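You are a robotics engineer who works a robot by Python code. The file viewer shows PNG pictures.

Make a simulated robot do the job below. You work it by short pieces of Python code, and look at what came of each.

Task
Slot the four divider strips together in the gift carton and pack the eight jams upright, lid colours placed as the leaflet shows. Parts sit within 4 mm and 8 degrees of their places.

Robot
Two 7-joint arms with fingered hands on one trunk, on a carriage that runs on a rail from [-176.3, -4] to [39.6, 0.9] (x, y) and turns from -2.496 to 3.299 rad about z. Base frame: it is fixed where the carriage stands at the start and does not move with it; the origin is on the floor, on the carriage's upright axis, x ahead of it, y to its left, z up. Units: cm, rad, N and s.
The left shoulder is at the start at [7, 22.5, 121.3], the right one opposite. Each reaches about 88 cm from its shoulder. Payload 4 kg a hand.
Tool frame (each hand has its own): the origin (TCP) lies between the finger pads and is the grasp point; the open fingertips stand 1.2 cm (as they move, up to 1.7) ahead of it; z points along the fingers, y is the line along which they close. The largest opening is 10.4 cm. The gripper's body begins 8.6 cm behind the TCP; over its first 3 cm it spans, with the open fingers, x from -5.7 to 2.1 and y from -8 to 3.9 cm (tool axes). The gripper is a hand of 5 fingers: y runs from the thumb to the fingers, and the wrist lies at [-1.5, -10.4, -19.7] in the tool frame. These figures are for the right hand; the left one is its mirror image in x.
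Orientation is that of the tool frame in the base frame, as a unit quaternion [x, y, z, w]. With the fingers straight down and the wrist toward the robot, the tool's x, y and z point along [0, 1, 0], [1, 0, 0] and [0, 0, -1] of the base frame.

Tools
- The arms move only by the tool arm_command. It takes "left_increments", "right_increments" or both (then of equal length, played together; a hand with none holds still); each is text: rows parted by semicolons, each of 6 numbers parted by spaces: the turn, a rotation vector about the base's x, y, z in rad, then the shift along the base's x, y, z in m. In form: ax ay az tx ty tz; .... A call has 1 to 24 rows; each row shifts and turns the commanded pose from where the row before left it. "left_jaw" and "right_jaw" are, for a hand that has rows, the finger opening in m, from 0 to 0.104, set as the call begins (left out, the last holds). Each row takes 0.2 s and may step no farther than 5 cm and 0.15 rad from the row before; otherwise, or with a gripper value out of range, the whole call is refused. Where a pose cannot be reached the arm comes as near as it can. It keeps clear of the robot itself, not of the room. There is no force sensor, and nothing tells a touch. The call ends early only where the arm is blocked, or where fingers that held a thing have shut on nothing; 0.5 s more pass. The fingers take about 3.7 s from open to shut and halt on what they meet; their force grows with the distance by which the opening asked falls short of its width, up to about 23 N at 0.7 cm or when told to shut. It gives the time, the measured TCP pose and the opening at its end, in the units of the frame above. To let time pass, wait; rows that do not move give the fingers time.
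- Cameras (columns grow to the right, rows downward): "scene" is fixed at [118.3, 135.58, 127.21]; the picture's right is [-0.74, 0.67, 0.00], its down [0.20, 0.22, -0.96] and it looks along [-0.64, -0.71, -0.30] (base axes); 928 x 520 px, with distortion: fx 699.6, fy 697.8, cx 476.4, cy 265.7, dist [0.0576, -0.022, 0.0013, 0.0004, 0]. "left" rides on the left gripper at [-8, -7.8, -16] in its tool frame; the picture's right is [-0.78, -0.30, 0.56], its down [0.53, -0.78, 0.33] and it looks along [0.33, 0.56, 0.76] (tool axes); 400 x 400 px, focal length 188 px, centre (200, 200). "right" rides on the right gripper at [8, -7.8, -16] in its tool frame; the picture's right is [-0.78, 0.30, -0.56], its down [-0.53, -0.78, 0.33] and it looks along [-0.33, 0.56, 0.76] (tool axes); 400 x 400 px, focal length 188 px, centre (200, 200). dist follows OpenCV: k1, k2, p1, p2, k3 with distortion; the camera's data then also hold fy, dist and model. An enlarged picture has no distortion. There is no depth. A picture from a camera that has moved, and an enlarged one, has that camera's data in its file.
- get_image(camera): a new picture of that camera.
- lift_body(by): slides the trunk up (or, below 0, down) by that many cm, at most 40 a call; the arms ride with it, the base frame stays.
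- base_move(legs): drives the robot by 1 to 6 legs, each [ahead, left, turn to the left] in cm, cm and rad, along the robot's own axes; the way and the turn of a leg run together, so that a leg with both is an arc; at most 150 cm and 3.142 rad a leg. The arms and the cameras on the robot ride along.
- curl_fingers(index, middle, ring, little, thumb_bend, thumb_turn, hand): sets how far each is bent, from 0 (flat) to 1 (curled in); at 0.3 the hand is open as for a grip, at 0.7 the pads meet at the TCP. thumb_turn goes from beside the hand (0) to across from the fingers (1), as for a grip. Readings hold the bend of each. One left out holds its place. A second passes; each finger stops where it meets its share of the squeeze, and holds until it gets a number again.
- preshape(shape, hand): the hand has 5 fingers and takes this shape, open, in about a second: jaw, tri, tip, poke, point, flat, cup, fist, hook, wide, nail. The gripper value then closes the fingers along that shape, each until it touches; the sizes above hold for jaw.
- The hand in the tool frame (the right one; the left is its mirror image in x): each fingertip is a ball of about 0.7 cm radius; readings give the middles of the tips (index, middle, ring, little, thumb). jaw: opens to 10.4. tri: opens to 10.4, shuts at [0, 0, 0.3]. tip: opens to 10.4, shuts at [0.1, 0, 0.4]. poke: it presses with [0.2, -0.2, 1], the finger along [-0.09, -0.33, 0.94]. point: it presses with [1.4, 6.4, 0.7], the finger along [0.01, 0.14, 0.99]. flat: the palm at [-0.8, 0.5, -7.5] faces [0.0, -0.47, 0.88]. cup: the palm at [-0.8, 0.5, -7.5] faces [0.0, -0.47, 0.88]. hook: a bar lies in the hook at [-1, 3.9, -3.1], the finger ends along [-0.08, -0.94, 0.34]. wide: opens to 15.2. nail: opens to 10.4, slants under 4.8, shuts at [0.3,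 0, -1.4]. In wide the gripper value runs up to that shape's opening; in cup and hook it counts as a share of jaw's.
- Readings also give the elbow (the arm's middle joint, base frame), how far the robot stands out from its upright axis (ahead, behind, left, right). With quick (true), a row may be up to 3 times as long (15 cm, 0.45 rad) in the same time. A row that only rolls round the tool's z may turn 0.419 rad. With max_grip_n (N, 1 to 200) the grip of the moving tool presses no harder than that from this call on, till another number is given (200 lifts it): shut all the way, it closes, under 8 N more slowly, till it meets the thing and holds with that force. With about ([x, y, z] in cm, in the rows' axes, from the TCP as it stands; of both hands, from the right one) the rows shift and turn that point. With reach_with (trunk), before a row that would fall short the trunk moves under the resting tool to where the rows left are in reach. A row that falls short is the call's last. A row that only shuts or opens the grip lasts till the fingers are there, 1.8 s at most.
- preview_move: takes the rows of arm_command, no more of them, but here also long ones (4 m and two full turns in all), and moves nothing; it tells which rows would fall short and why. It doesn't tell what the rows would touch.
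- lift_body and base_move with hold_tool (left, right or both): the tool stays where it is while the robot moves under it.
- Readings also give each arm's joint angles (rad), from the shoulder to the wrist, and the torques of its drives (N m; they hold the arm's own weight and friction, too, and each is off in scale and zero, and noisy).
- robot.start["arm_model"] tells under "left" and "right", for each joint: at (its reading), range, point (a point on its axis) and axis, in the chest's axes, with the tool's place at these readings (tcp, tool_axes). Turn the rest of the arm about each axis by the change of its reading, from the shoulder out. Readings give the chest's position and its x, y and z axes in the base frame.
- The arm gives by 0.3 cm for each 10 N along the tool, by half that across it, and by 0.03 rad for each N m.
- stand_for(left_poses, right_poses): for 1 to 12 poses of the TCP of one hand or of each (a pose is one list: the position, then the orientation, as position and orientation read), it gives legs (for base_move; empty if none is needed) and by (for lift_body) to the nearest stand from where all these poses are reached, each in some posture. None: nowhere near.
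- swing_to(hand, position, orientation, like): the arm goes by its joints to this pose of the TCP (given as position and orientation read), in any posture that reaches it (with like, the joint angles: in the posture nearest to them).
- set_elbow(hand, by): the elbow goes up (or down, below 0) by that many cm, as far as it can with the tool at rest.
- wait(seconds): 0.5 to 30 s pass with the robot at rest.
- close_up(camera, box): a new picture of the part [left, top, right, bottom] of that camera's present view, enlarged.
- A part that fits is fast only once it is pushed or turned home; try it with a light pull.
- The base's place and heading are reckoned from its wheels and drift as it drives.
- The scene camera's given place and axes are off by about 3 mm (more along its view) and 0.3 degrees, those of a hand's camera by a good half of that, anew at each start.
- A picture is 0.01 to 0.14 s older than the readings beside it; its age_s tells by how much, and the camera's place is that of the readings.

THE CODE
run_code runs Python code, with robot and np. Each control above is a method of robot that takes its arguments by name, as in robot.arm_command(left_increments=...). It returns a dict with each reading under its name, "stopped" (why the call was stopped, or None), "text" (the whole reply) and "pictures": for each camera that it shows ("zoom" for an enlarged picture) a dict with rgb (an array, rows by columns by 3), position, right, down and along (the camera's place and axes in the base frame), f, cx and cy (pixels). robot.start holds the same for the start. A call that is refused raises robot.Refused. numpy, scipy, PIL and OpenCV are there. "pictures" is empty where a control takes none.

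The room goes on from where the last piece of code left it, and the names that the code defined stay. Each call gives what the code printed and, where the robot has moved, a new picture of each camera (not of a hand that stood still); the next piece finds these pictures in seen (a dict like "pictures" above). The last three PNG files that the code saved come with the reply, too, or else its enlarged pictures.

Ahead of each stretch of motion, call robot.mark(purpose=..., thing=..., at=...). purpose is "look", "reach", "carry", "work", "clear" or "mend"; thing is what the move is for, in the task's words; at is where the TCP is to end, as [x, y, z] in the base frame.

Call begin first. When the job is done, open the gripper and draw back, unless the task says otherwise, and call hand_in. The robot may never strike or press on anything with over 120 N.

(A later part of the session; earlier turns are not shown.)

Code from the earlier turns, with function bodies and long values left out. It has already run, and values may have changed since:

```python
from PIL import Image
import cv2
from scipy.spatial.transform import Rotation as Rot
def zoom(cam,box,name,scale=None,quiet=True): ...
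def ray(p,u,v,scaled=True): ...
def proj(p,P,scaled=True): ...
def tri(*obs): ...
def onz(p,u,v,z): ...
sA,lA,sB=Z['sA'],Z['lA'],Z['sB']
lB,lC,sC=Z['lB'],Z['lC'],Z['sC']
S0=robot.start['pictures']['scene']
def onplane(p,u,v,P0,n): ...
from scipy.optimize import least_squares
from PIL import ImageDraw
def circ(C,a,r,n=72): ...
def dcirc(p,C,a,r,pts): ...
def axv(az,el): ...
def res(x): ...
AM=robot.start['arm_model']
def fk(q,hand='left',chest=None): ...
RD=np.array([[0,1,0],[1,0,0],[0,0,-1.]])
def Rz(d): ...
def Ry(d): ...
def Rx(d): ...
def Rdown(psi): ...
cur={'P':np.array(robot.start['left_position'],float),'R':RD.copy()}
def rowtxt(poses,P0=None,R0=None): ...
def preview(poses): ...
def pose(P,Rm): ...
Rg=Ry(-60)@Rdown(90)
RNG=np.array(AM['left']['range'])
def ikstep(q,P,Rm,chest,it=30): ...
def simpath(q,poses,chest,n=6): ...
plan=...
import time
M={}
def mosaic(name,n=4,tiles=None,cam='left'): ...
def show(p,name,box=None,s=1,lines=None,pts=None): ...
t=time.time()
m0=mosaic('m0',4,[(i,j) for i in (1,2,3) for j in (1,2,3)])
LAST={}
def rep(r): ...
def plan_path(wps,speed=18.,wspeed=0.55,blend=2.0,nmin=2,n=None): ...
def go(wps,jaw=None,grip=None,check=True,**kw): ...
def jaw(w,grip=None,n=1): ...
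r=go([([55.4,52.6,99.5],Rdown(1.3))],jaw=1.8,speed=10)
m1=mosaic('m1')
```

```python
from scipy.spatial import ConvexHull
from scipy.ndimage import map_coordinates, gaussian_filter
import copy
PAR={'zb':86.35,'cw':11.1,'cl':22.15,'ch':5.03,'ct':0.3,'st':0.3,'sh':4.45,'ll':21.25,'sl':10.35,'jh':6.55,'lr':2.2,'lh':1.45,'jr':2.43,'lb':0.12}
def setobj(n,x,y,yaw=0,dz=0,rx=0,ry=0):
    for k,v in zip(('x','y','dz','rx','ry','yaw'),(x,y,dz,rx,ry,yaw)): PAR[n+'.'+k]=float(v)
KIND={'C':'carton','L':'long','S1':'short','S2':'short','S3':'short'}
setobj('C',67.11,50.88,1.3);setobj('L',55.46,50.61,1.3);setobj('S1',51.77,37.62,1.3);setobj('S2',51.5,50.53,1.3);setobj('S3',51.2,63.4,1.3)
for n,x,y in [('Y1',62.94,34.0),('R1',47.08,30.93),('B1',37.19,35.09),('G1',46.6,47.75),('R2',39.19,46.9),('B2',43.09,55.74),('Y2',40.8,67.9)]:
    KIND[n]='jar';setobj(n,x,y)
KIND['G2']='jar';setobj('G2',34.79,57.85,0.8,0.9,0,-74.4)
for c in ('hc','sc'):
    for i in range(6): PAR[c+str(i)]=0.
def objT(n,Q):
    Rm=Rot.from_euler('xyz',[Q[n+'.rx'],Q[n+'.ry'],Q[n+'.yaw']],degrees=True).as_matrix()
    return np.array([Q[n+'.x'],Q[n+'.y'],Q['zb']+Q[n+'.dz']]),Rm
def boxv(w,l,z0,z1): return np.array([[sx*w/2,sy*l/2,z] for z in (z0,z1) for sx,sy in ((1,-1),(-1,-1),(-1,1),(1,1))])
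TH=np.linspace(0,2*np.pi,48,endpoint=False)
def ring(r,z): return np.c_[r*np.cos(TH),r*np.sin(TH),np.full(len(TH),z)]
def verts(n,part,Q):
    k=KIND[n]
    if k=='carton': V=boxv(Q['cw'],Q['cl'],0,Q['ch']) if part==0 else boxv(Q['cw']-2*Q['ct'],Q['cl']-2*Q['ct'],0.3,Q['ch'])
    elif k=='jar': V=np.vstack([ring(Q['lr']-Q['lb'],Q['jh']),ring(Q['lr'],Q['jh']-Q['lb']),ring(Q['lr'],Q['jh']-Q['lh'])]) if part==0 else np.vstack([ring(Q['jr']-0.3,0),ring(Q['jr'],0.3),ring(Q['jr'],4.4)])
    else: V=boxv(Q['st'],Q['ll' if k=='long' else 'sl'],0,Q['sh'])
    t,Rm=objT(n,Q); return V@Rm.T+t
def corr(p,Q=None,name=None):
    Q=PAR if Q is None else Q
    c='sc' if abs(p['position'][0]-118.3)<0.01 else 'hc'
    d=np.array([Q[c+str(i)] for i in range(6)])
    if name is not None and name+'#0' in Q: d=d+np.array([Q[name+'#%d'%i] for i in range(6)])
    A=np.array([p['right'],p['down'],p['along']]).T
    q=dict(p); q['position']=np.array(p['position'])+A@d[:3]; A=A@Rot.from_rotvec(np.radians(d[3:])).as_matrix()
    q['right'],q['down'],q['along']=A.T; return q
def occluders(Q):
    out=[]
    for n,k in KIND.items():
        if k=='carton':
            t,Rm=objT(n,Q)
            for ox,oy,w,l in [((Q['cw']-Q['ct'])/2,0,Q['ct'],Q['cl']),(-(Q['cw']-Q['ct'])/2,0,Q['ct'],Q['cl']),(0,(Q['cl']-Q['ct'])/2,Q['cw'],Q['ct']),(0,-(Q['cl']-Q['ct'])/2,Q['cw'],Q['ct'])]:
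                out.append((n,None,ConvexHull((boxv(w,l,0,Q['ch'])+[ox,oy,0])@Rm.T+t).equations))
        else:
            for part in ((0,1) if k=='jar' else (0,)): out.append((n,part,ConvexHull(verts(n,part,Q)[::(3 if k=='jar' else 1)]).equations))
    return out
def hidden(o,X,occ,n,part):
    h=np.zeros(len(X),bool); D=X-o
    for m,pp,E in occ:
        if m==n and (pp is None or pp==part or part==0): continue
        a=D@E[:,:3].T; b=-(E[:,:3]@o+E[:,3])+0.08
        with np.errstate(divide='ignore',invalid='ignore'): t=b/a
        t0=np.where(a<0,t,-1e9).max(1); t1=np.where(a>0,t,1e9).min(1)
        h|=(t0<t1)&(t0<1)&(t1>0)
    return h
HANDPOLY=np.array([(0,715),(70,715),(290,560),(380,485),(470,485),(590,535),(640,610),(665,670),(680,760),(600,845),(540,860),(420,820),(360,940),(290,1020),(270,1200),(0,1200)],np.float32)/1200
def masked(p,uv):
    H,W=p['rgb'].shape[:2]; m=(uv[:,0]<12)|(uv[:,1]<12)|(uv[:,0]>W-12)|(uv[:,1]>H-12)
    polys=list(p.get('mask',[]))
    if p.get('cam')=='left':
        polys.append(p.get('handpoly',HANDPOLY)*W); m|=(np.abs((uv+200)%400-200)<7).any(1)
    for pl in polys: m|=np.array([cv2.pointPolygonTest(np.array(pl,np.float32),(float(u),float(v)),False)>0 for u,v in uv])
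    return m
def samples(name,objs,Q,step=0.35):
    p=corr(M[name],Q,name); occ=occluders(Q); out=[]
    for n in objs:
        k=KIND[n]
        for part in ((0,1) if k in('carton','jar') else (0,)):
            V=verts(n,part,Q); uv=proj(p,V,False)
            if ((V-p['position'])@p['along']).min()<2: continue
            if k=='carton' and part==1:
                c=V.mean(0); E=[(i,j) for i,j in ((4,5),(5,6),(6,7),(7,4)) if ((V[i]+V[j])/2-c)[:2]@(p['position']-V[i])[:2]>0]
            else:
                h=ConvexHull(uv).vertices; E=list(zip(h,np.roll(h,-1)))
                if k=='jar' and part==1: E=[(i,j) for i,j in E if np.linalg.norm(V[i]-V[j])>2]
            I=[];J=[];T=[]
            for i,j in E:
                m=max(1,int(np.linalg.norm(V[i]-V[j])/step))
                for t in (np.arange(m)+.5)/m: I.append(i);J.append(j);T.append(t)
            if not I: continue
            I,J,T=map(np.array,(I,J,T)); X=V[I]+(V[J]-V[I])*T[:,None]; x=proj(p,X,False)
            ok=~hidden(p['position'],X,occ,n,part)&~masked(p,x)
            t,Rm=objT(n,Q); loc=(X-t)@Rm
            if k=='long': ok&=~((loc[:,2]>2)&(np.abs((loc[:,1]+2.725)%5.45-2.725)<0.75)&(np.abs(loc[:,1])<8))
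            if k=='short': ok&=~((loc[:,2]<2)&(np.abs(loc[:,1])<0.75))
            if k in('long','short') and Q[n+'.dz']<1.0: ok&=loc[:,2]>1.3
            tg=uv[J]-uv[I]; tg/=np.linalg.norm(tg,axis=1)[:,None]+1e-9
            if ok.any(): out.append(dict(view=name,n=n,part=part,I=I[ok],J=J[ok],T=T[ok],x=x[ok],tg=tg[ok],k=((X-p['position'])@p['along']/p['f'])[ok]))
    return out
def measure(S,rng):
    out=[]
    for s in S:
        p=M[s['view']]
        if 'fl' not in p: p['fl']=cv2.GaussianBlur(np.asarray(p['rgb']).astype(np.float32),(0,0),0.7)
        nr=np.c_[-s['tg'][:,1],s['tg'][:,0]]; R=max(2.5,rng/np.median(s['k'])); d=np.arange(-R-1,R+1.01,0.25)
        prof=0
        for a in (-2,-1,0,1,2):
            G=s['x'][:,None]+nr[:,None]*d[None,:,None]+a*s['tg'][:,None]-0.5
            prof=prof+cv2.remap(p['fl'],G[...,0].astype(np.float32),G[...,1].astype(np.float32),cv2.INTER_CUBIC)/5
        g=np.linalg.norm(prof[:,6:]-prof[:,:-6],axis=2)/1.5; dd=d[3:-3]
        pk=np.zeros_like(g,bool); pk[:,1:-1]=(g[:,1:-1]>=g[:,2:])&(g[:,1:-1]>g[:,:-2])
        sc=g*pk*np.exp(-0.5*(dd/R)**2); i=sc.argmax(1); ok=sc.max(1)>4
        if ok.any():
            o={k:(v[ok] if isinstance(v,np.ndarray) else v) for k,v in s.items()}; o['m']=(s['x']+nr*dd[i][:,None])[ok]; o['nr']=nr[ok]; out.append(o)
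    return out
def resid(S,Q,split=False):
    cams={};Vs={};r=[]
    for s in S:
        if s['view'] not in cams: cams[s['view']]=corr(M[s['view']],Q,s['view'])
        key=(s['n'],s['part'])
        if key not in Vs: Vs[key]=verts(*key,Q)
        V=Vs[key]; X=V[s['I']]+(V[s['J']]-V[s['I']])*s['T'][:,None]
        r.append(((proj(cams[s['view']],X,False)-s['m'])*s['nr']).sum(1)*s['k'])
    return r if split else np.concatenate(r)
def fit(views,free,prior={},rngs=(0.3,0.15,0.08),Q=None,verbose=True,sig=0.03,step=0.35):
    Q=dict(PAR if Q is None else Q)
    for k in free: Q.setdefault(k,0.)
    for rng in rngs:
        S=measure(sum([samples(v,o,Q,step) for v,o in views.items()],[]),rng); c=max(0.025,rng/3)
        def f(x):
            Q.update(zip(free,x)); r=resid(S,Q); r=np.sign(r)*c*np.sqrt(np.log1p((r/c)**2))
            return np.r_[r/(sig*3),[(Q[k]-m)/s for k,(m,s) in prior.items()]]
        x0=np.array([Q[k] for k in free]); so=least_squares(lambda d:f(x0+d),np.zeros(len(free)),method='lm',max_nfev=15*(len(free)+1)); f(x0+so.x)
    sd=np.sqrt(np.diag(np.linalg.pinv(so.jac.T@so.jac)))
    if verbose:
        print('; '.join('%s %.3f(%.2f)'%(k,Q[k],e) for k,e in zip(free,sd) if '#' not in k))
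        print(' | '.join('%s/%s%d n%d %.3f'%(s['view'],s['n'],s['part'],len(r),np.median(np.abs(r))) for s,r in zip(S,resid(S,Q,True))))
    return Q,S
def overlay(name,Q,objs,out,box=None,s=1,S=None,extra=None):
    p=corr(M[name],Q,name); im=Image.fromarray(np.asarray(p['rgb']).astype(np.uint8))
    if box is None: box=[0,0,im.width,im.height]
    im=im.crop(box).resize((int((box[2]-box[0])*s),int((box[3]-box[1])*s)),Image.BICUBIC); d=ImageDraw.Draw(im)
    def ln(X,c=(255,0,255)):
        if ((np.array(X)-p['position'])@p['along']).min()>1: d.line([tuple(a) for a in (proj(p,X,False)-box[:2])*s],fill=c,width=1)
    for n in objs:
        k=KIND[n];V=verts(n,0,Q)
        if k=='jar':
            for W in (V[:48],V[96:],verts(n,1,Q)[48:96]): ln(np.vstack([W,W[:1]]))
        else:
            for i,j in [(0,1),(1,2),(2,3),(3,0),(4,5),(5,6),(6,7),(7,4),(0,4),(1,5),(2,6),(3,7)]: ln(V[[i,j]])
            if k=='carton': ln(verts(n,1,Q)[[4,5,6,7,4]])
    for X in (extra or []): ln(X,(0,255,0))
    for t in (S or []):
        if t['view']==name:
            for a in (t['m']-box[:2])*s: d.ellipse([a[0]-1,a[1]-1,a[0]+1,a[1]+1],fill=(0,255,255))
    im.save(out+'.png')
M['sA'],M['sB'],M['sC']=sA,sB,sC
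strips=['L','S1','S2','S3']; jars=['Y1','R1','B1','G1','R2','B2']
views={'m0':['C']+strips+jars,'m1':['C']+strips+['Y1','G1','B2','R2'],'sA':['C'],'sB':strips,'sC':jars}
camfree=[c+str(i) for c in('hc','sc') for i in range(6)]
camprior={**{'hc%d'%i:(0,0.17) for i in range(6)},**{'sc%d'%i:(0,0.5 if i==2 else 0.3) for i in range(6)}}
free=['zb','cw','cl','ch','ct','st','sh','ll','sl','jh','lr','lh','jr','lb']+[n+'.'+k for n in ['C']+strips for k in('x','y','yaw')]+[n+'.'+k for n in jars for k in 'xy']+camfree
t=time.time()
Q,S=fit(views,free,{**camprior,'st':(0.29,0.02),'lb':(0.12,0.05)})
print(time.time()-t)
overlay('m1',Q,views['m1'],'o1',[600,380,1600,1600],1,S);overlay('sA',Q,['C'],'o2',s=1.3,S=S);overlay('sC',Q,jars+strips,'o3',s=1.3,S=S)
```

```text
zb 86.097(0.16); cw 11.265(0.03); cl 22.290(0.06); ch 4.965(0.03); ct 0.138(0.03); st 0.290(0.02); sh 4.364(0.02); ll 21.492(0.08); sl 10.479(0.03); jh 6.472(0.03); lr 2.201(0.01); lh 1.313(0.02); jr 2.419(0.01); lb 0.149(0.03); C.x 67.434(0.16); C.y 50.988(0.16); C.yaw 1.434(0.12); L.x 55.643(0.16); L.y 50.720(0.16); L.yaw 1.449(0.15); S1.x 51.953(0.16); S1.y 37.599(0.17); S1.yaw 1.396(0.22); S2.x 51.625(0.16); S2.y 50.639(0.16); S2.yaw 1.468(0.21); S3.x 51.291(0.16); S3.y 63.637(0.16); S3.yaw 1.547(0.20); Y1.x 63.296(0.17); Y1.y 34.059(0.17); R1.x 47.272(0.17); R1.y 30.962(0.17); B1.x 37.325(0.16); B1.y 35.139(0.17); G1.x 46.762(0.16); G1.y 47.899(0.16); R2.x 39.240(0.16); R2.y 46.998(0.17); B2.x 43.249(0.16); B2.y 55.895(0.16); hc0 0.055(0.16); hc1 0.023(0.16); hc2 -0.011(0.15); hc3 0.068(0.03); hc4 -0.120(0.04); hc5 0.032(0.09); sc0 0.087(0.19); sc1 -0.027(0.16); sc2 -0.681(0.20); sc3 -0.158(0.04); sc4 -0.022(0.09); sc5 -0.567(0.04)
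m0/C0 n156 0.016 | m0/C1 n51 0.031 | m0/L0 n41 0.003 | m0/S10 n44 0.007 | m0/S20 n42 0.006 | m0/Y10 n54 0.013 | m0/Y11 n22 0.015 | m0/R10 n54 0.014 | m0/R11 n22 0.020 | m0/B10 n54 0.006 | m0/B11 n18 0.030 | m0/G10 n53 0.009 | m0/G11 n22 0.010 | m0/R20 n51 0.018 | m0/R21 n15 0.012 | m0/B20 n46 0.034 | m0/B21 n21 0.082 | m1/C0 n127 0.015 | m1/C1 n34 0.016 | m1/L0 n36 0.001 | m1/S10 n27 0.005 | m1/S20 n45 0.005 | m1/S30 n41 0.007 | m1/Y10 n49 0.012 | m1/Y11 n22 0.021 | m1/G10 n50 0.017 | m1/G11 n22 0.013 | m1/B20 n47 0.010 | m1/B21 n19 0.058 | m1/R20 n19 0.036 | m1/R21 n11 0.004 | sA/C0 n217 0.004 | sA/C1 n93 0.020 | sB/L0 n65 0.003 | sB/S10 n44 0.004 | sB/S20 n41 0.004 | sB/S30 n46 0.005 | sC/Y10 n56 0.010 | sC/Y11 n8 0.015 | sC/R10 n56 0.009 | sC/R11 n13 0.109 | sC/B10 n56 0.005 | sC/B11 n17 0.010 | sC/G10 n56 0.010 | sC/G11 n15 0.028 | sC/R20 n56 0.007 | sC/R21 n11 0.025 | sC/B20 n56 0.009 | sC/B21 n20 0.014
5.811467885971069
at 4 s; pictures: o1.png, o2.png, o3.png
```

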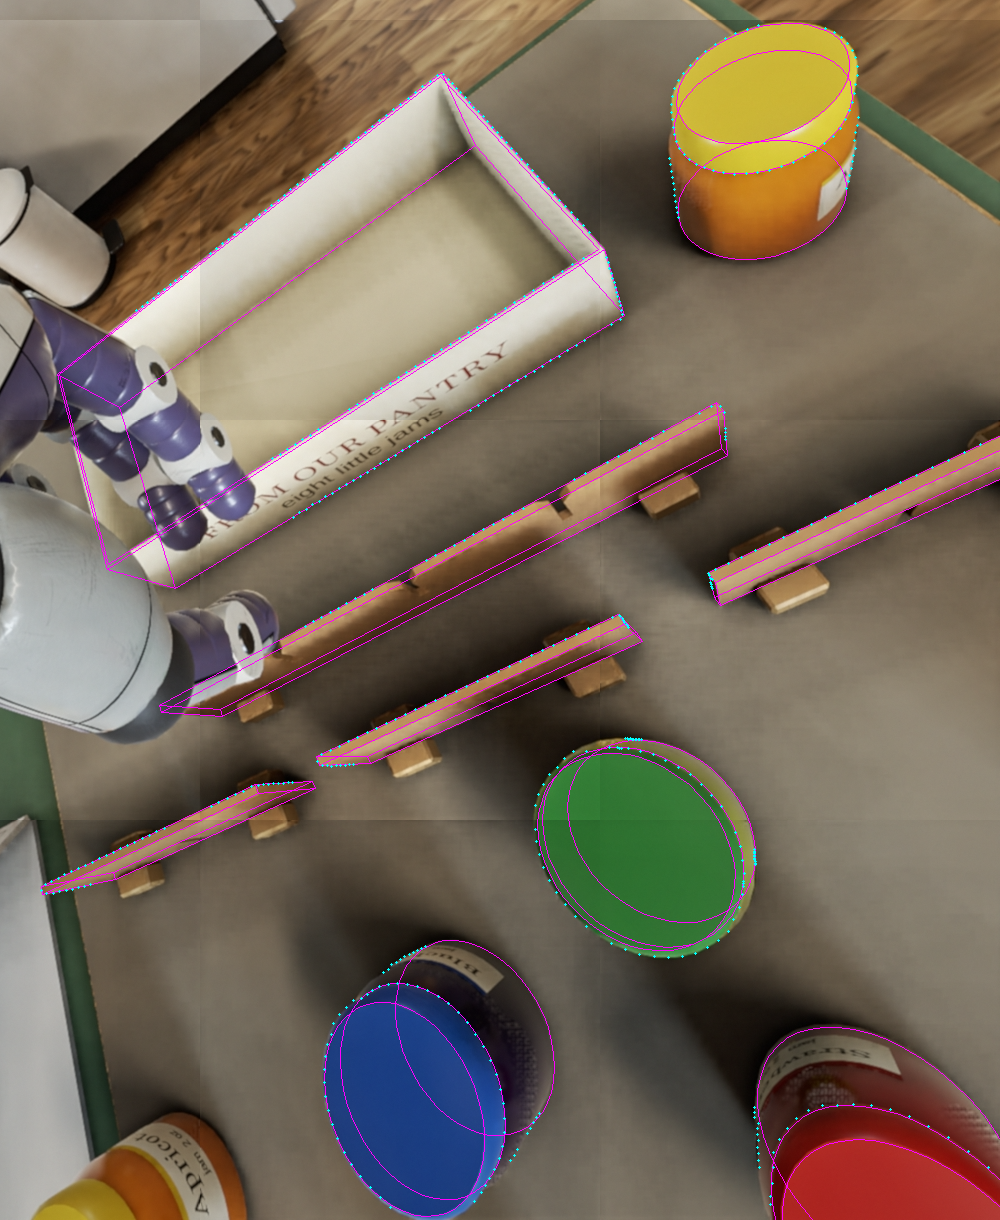

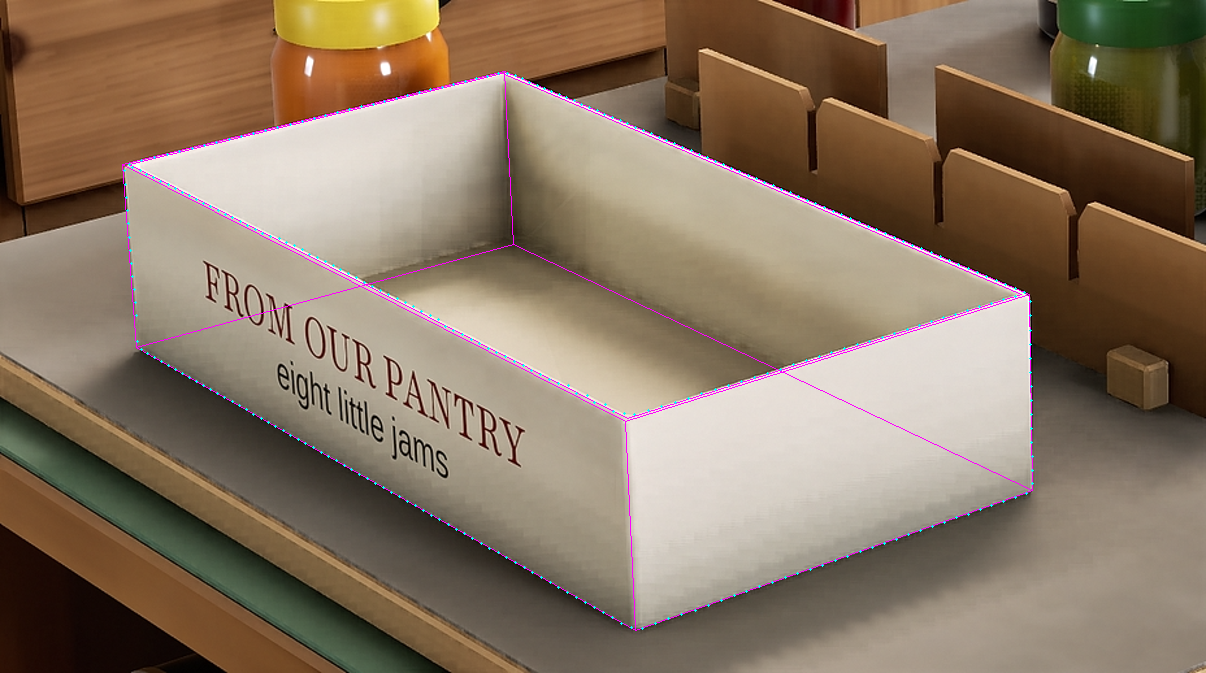

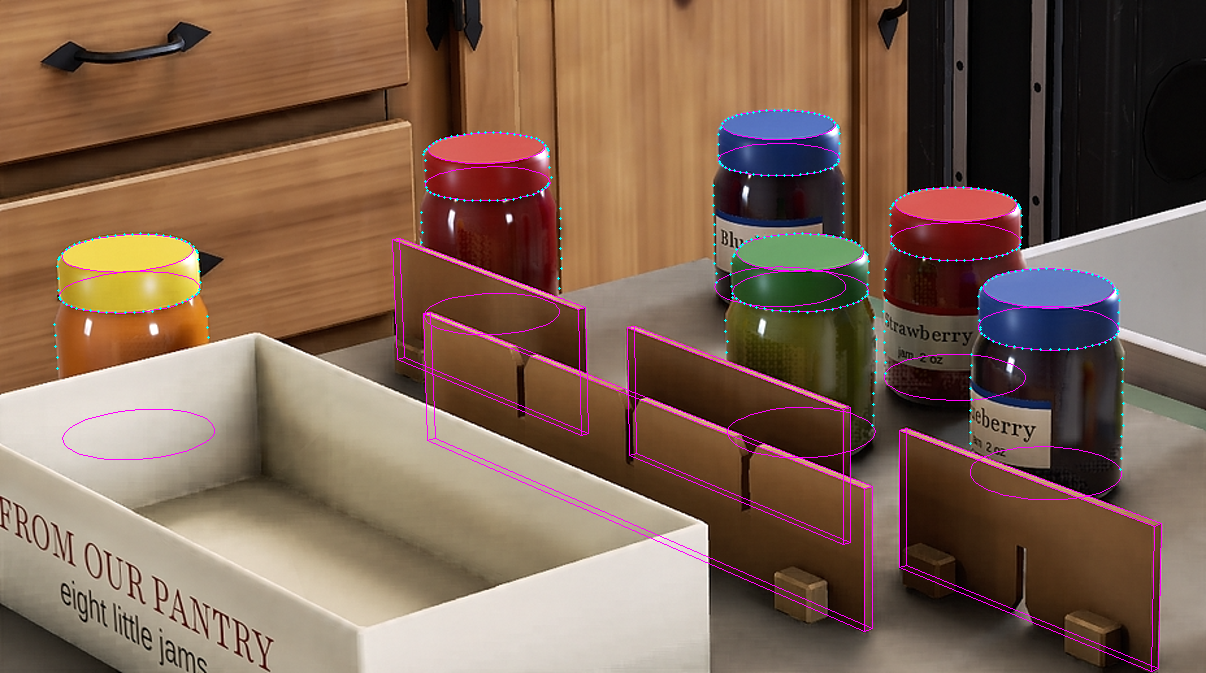

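```python
PAR.update(Q)
def tool():
    return np.array(LAST['left_position'],float),Rot.from_quat(LAST['left_orientation']).as_matrix()
def tipsW():
    P,Rm=tool(); return np.array(LAST['left_fingertips'])@Rm.T+P
def tipcircs(p): return [circ(c,c-p['position'],0.7) for c in tipsW()[[0,1,4]]]
def sview(name,C,half):
    uv=proj(S0,C)[0]; k=S0['f']/((np.array(C)-S0['position'])@S0['along']); h=half*k; w=h*928/520
    box=[int(round(v)) for v in (uv[0]-w,uv[1]-h,uv[0]+w,uv[1]+h)]
    p=robot.close_up(camera='scene',box=box)['pictures']['zoom']; M[name]=p; return p
p=sview('s1',cur['P']+[0,0,3],6)
overlay('s1',PAR,[],'o1',s=1.3,extra=tipcircs(p))
overlay('m1',PAR,[],'o2',[650,750,1000,1100],2.5,extra=tipcircs(m1))
```

```text
at 4 s; pictures: o1.png, o2.png
```

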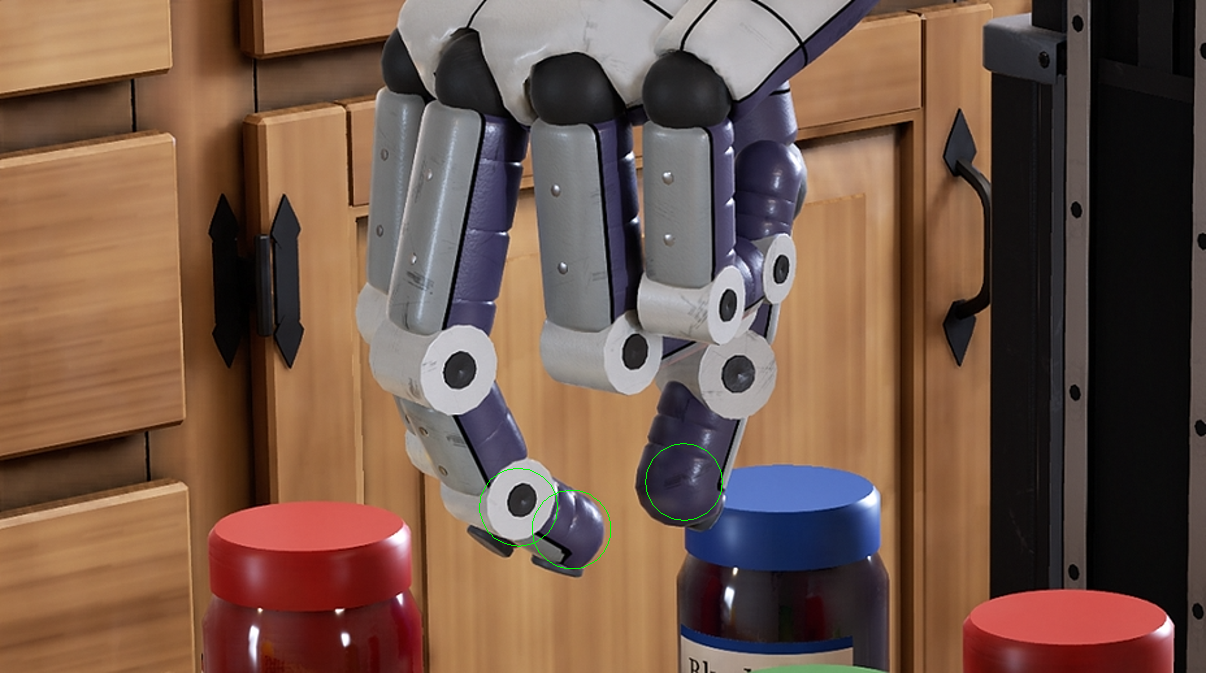

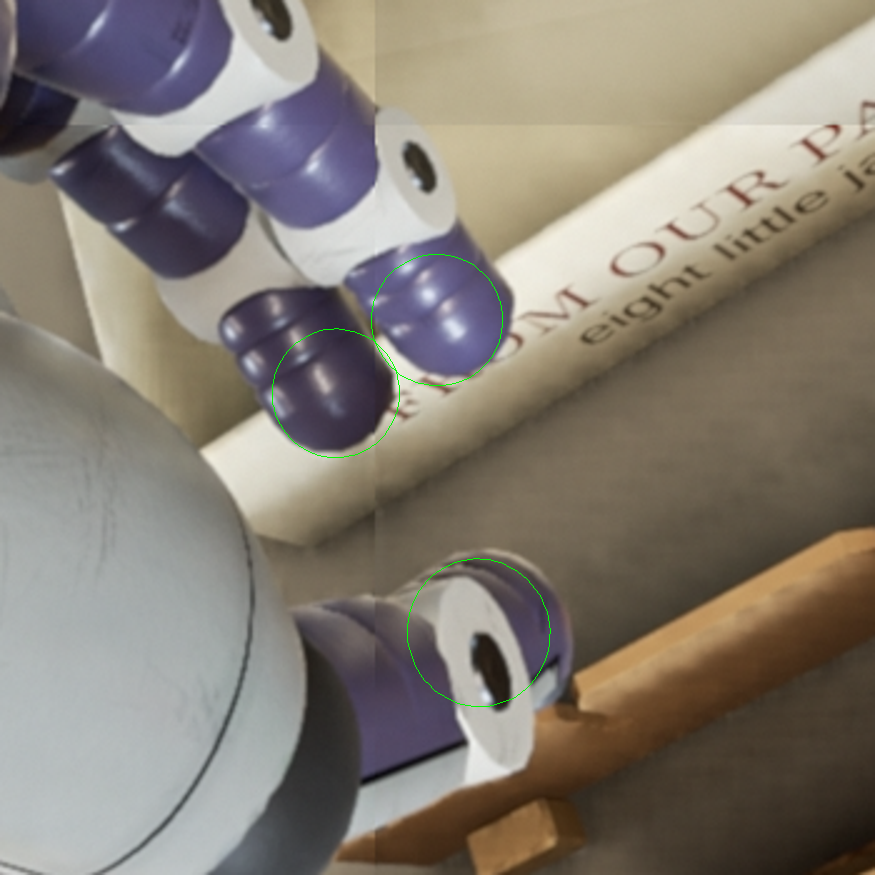

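```python
RL=Rz(1.44)@Ry(-3)@RD
r=go([([55.58,52.65,94],RL),([55.58,52.65,89.7],RL)],jaw=1.45,speed=9)
m2=mosaic('m2',tiles=[(i,j) for i in (1,2,3) for j in (0,1,2,3)])
p=sview('s2',cur['P']+[0,0,0],6)
overlay('s2',PAR,['L'],'o1',s=1.2,extra=tipcircs(p))
overlay('m2',PAR,['C']+strips,'o2',[500,200,1600,1500],0.9,extra=tipcircs(m2))
```

```text
t 5.9 stopped None P [55.59, 52.6, 89.71] dP [ 0.01 -0.05  0.01] dR deg [ 0.04  0.16 -0.14] w 1.54 elbow [17.24, 54.58, 126.43] chestz 121.35
   q [-0.956, 1.881, 0.375, 1.538, 1.545, -0.302, 0.344] 
   tips [[-0.86, 1.33, 0.39], [0.86, 1.54, 0.42], [2.49, -0.67, -5.59], [3.72, -0.85, -6.19], [0.03, -1.52, 0.34]] bend [0.65, 0.64, 0.95, 0.96, 0.64, 1.0]
at 6 s; pictures: scene, left, o1.png, o2.png
```

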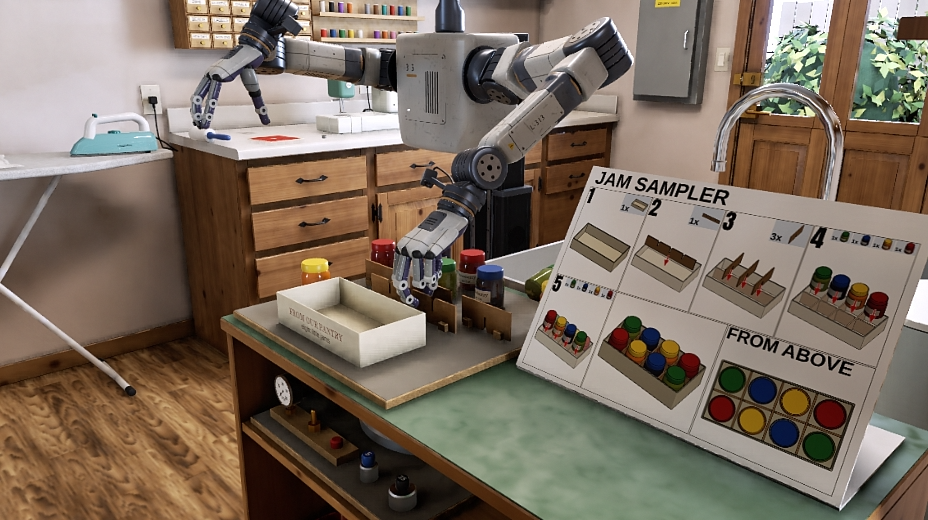

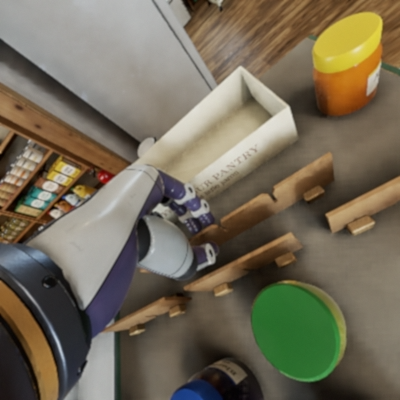

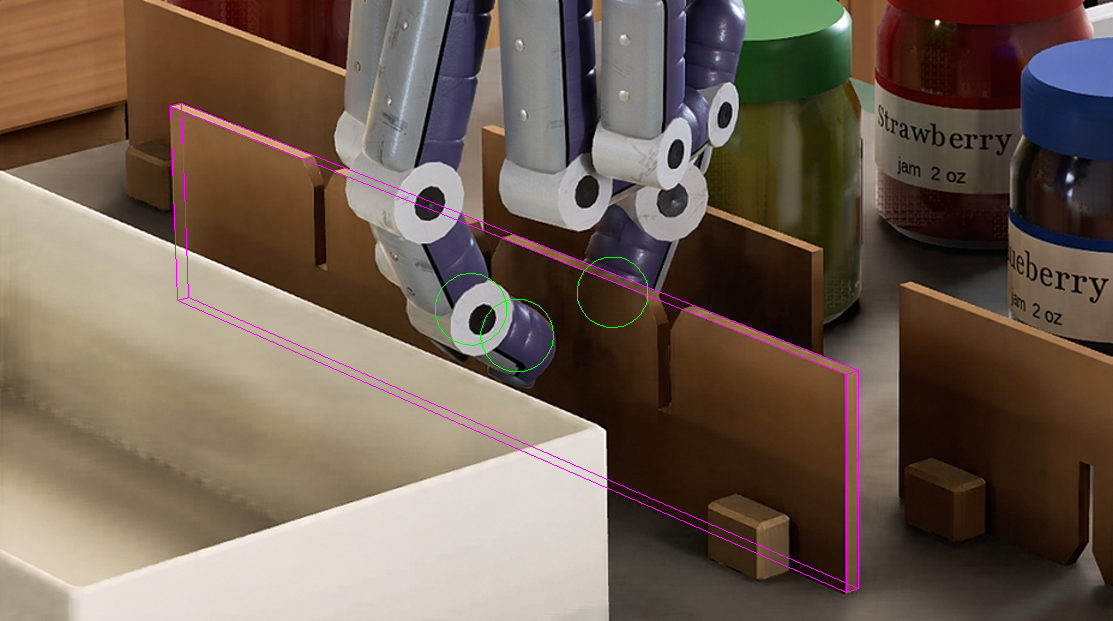

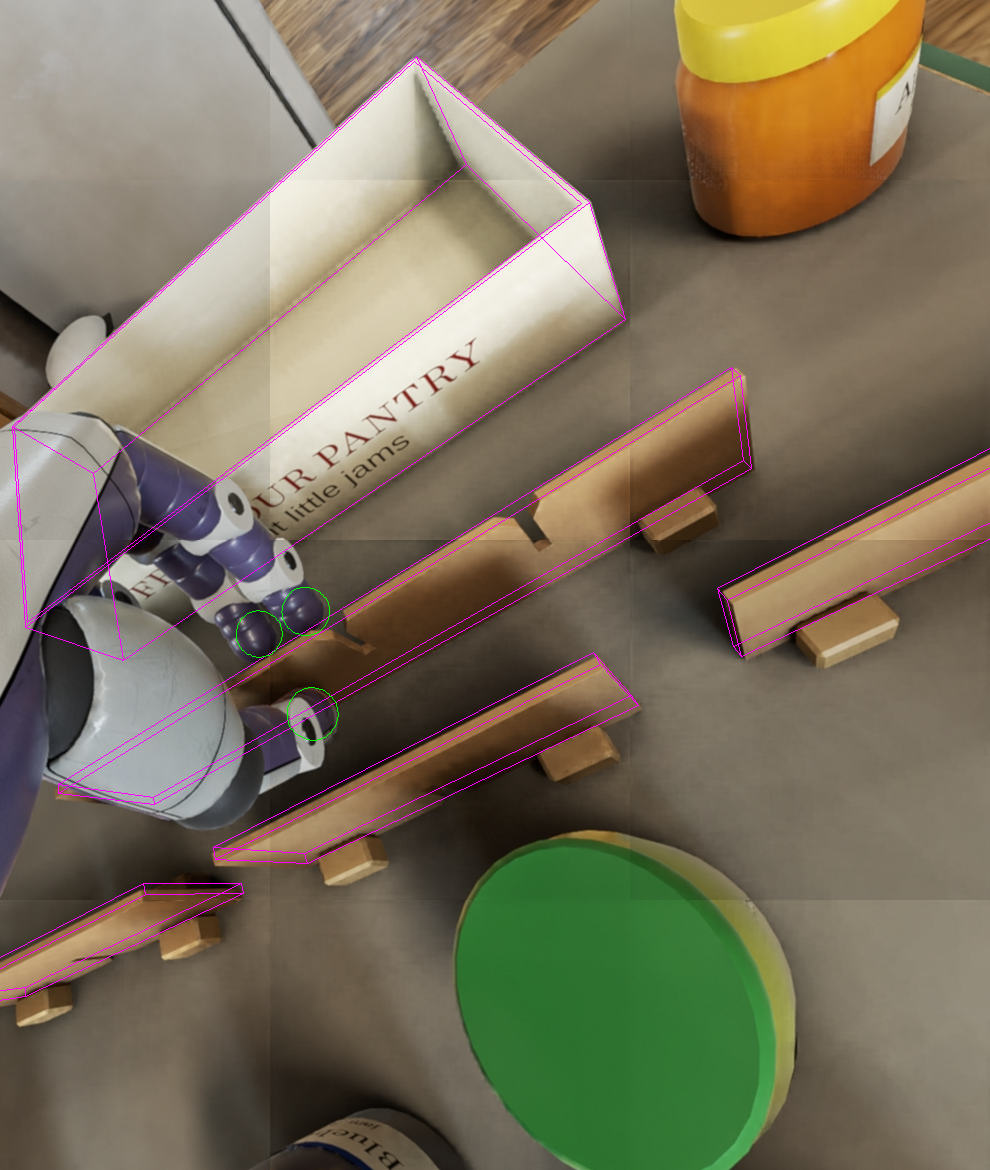

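```python
views['m2']=['C']+strips+['G1']
def posefree(names,sp=0.04,sr=0.05):
    f=[n+'#%d'%i for n in names for i in range(6)]; return f,{k:(0,sp if int(k[-1])<3 else sr) for k in f}
pf,pp=posefree(['m0','m1','m2'])
Q,S=fit(views,free+pf,{**camprior,**pp,'st':(0.29,0.02),'lb':(0.12,0.05)},rngs=(0.15,0.08),verbose=False)
PAR.update(Q);print({k:round(PAR[k],3) for k in free+pf})
r=jaw(0,grip=10)
m3=mosaic('m3',tiles=[(i,j) for i in (1,2,3) for j in (1,2)])
p=sview('s3',cur['P']+[0,0,0],6)
overlay('s3',PAR,['L'],'o1',s=1.2,extra=tipcircs(p))
overlay('m3',PAR,['L'],'o2',[500,500,1400,1200],1.2,extra=tipcircs(m3))
```

```text
{'zb': np.float64(86.172), 'cw': np.float64(11.173), 'cl': np.float64(22.171), 'ch': np.float64(4.963), 'ct': np.float64(0.145), 'st': np.float64(0.296), 'sh': np.float64(4.376), 'll': np.float64(21.417), 'sl': np.float64(10.427), 'jh': np.float64(6.477), 'lr': np.float64(2.191), 'lh': np.float64(1.307), 'jr': np.float64(2.407), 'lb': np.float64(0.15), 'C.x': np.float64(67.178), 'C.y': np.float64(50.911), 'C.yaw': np.float64(1.438), 'L.x': np.float64(55.482), 'L.y': np.float64(50.663), 'L.yaw': np.float64(1.393), 'S1.x': np.float64(51.804), 'S1.y': np.float64(37.592), 'S1.yaw': np.float64(1.336), 'S2.x': np.float64(51.486), 'S2.y': np.float64(50.586), 'S2.yaw': np.float64(1.443), 'S3.x': np.float64(51.159), 'S3.y': np.float64(63.537), 'S3.yaw': np.float64(1.484), 'Y1.x': np.float64(63.078), 'Y1.y': np.float64(34.069), 'R1.x': np.float64(47.145), 'R1.y': np.float64(30.984), 'B1.x': np.float64(37.245), 'B1.y': np.float64(35.147), 'G1.x': np.float64(46.647), 'G1.y': np.float64(47.856), 'R2.x': np.float64(39.157), 'R2.y': np.float64(46.969), 'B2.x': np.float64(43.161), 'B2.y': np.float64(55.831), 'hc0': np.float64(0.033), 'hc1': np.float64(-0.003), 'hc2':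 np.float64(0.03), 'hc3': np.float64(-0.052), 'hc4': np.float64(0.092), 'hc5': np.float64(0.129), 'sc0': np.float64(0.162), 'sc1': np.float64(-0.075), 'sc2': np.float64(0.014), 'sc3': np.float64(-0.13), 'sc4': np.float64(-0.042), 'sc5': np.float64(-0.552), 'm0#0': np.float64(-0.031), 'm0#1': np.float64(-0.021), 'm0#2': np.float64(0.009), 'm0#3': np.float64(0.009), 'm0#4': np.float64(-0.04), 'm0#5': np.float64(-0.016), 'm1#0': np.float64(0.016), 'm1#1': np.float64(0.031), 'm1#2': np.float64(-0.041), 'm1#3': np.float64(-0.043), 'm1#4': np.float64(0.023), 'm1#5': np.float64(-0.009), 'm2#0': np.float64(0.017), 'm2#1': np.float64(-0.009), 'm2#2': np.float64(0.033), 'm2#3': np.float64(0.029), 'm2#4': np.float64(0.025), 'm2#5': np.float64(0.036)}
t 7.4 stopped None P [55.58, 52.62, 89.74] dP [ 0.   -0.03  0.04] dR deg [ 0.04  0.16 -0.06] w 0.05 elbow [17.15, 54.57, 126.11] chestz 121.35
   q [-0.955, 1.881, 0.375, 1.538, 1.543, -0.304, 0.344] 
   tips [[-0.74, 0.5, 0.4], [0.86, 0.54, 0.43], [2.52, -0.74, -6.07], [3.59, -0.69, -6.71], [0.0, -0.79, 0.21]] bend [0.7, 0.71, 0.99, 1.0, 0.69, 1.0]
at 7 s; pictures: scene, left, o1.png, o2.png
```

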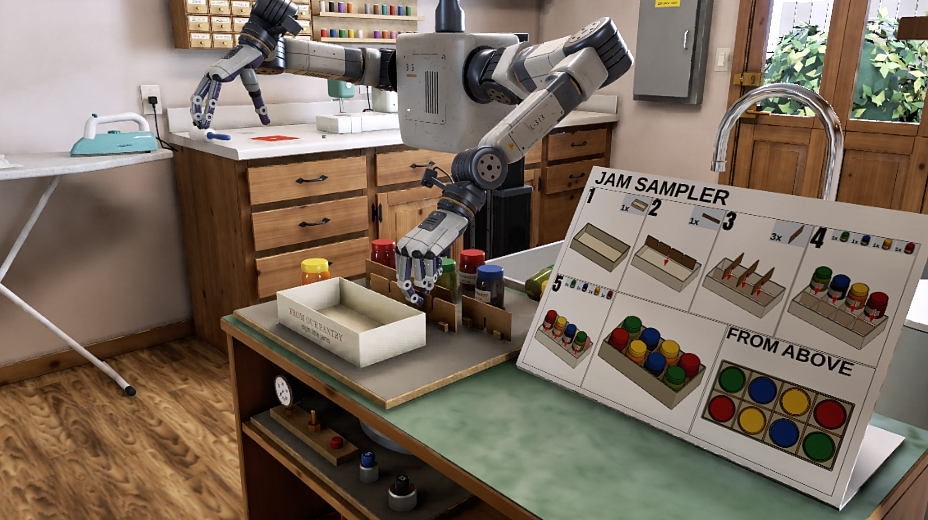

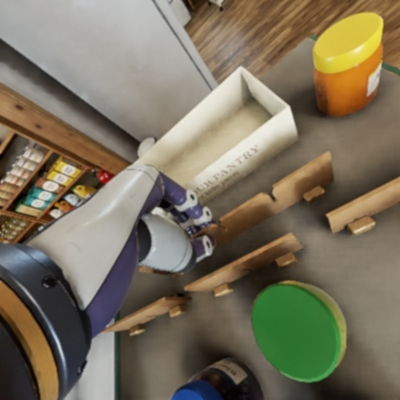

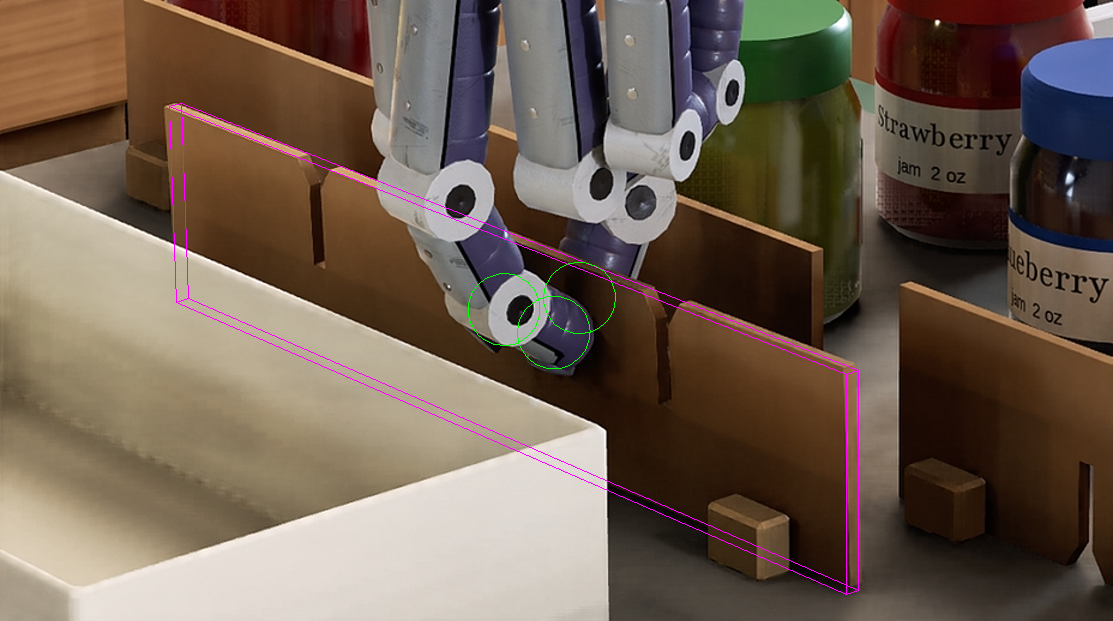

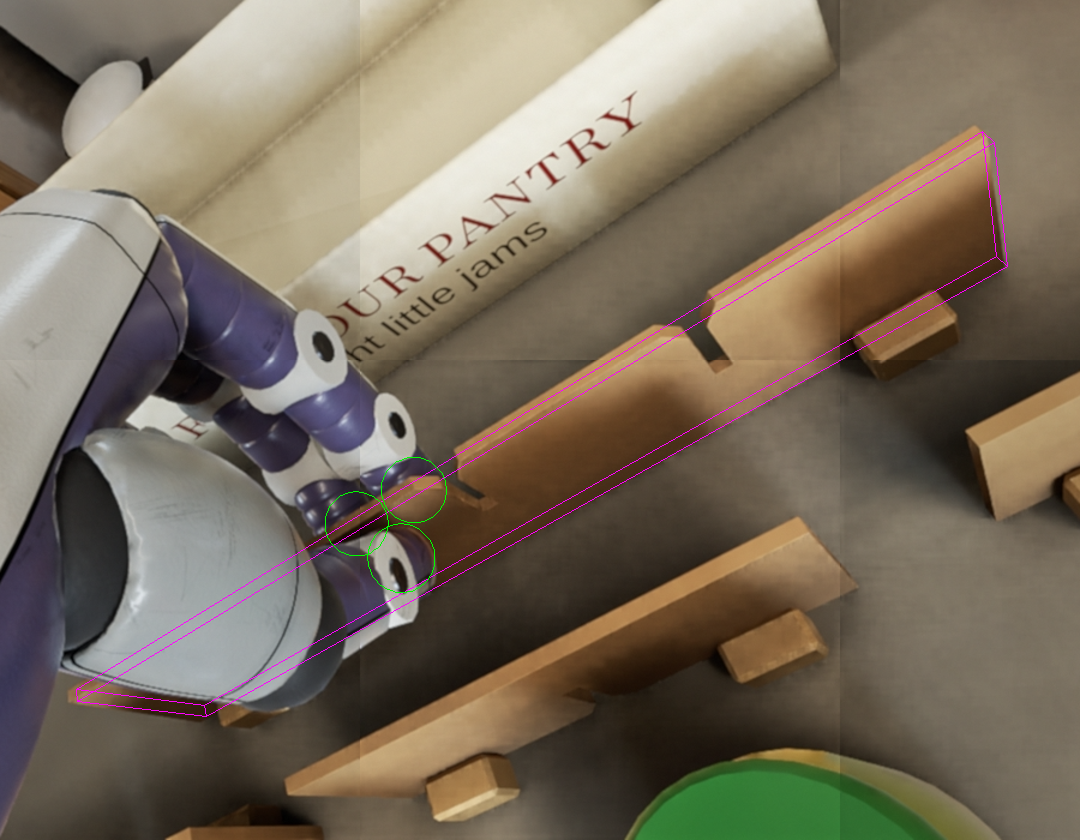

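```python
PAR0=dict(PAR)
robot.mark(purpose='carry',thing='long divider strip',at=[67.25,52.9,89.95])
def attach(n):
    t,Rm=objT(n,PAR); return (cur['R'].T@(t-cur['P']),cur['R'].T@Rm)
def setT(n,t,Rm,Q=None):
    Q=PAR if Q is None else Q
    e=Rot.from_matrix(Rm).as_euler('xyz',degrees=True)
    Q.update({n+'.x':t[0],n+'.y':t[1],n+'.dz':t[2]-Q['zb'],n+'.rx':e[0],n+'.ry':e[1],n+'.yaw':e[2]})
def follow(n,g): setT(n,cur['P']+cur['R']@g[0],cur['R']@g[1])
g=attach('L')
r=go([([55.58,52.65,96.8],RL),([66,52.9,96.8],RL),([67.25,52.9,95.9],RL)],speed=10,blend=2.5)
follow('L',g)
m4=mosaic('m4',tiles=[(i,j) for i in (1,2,3) for j in (0,1,2,3)])
p=sview('s4',[67,51,91.5],8.5)
overlay('s4',PAR,['L','C'],'o1',s=1.3)
overlay('m4',PAR,['L','C'],'o2',[450,300,1600,1400],1)
```

```text
t 10.3 stopped None P [67.14, 52.93, 96.12] dP [-0.11  0.03  0.22] dR deg [ 0.04  0.16 -0.14] w 0.05 elbow [26.86, 49.3, 128.12] chestz 121.38
   q [-1.161, 2.199, 0.555, 1.094, 2.269, -0.429, -0.178] 
   tips [[-0.74, 0.5, 0.4], [0.86, 0.54, 0.43], [2.48, -0.35, -6.48], [3.73, -0.47, -7.16], [0.0, -0.79, 0.21]] bend [0.7, 0.71, 1.0, 1.0, 0.69, 1.0]
at 10 s; pictures: scene, left, o1.png, o2.png
```

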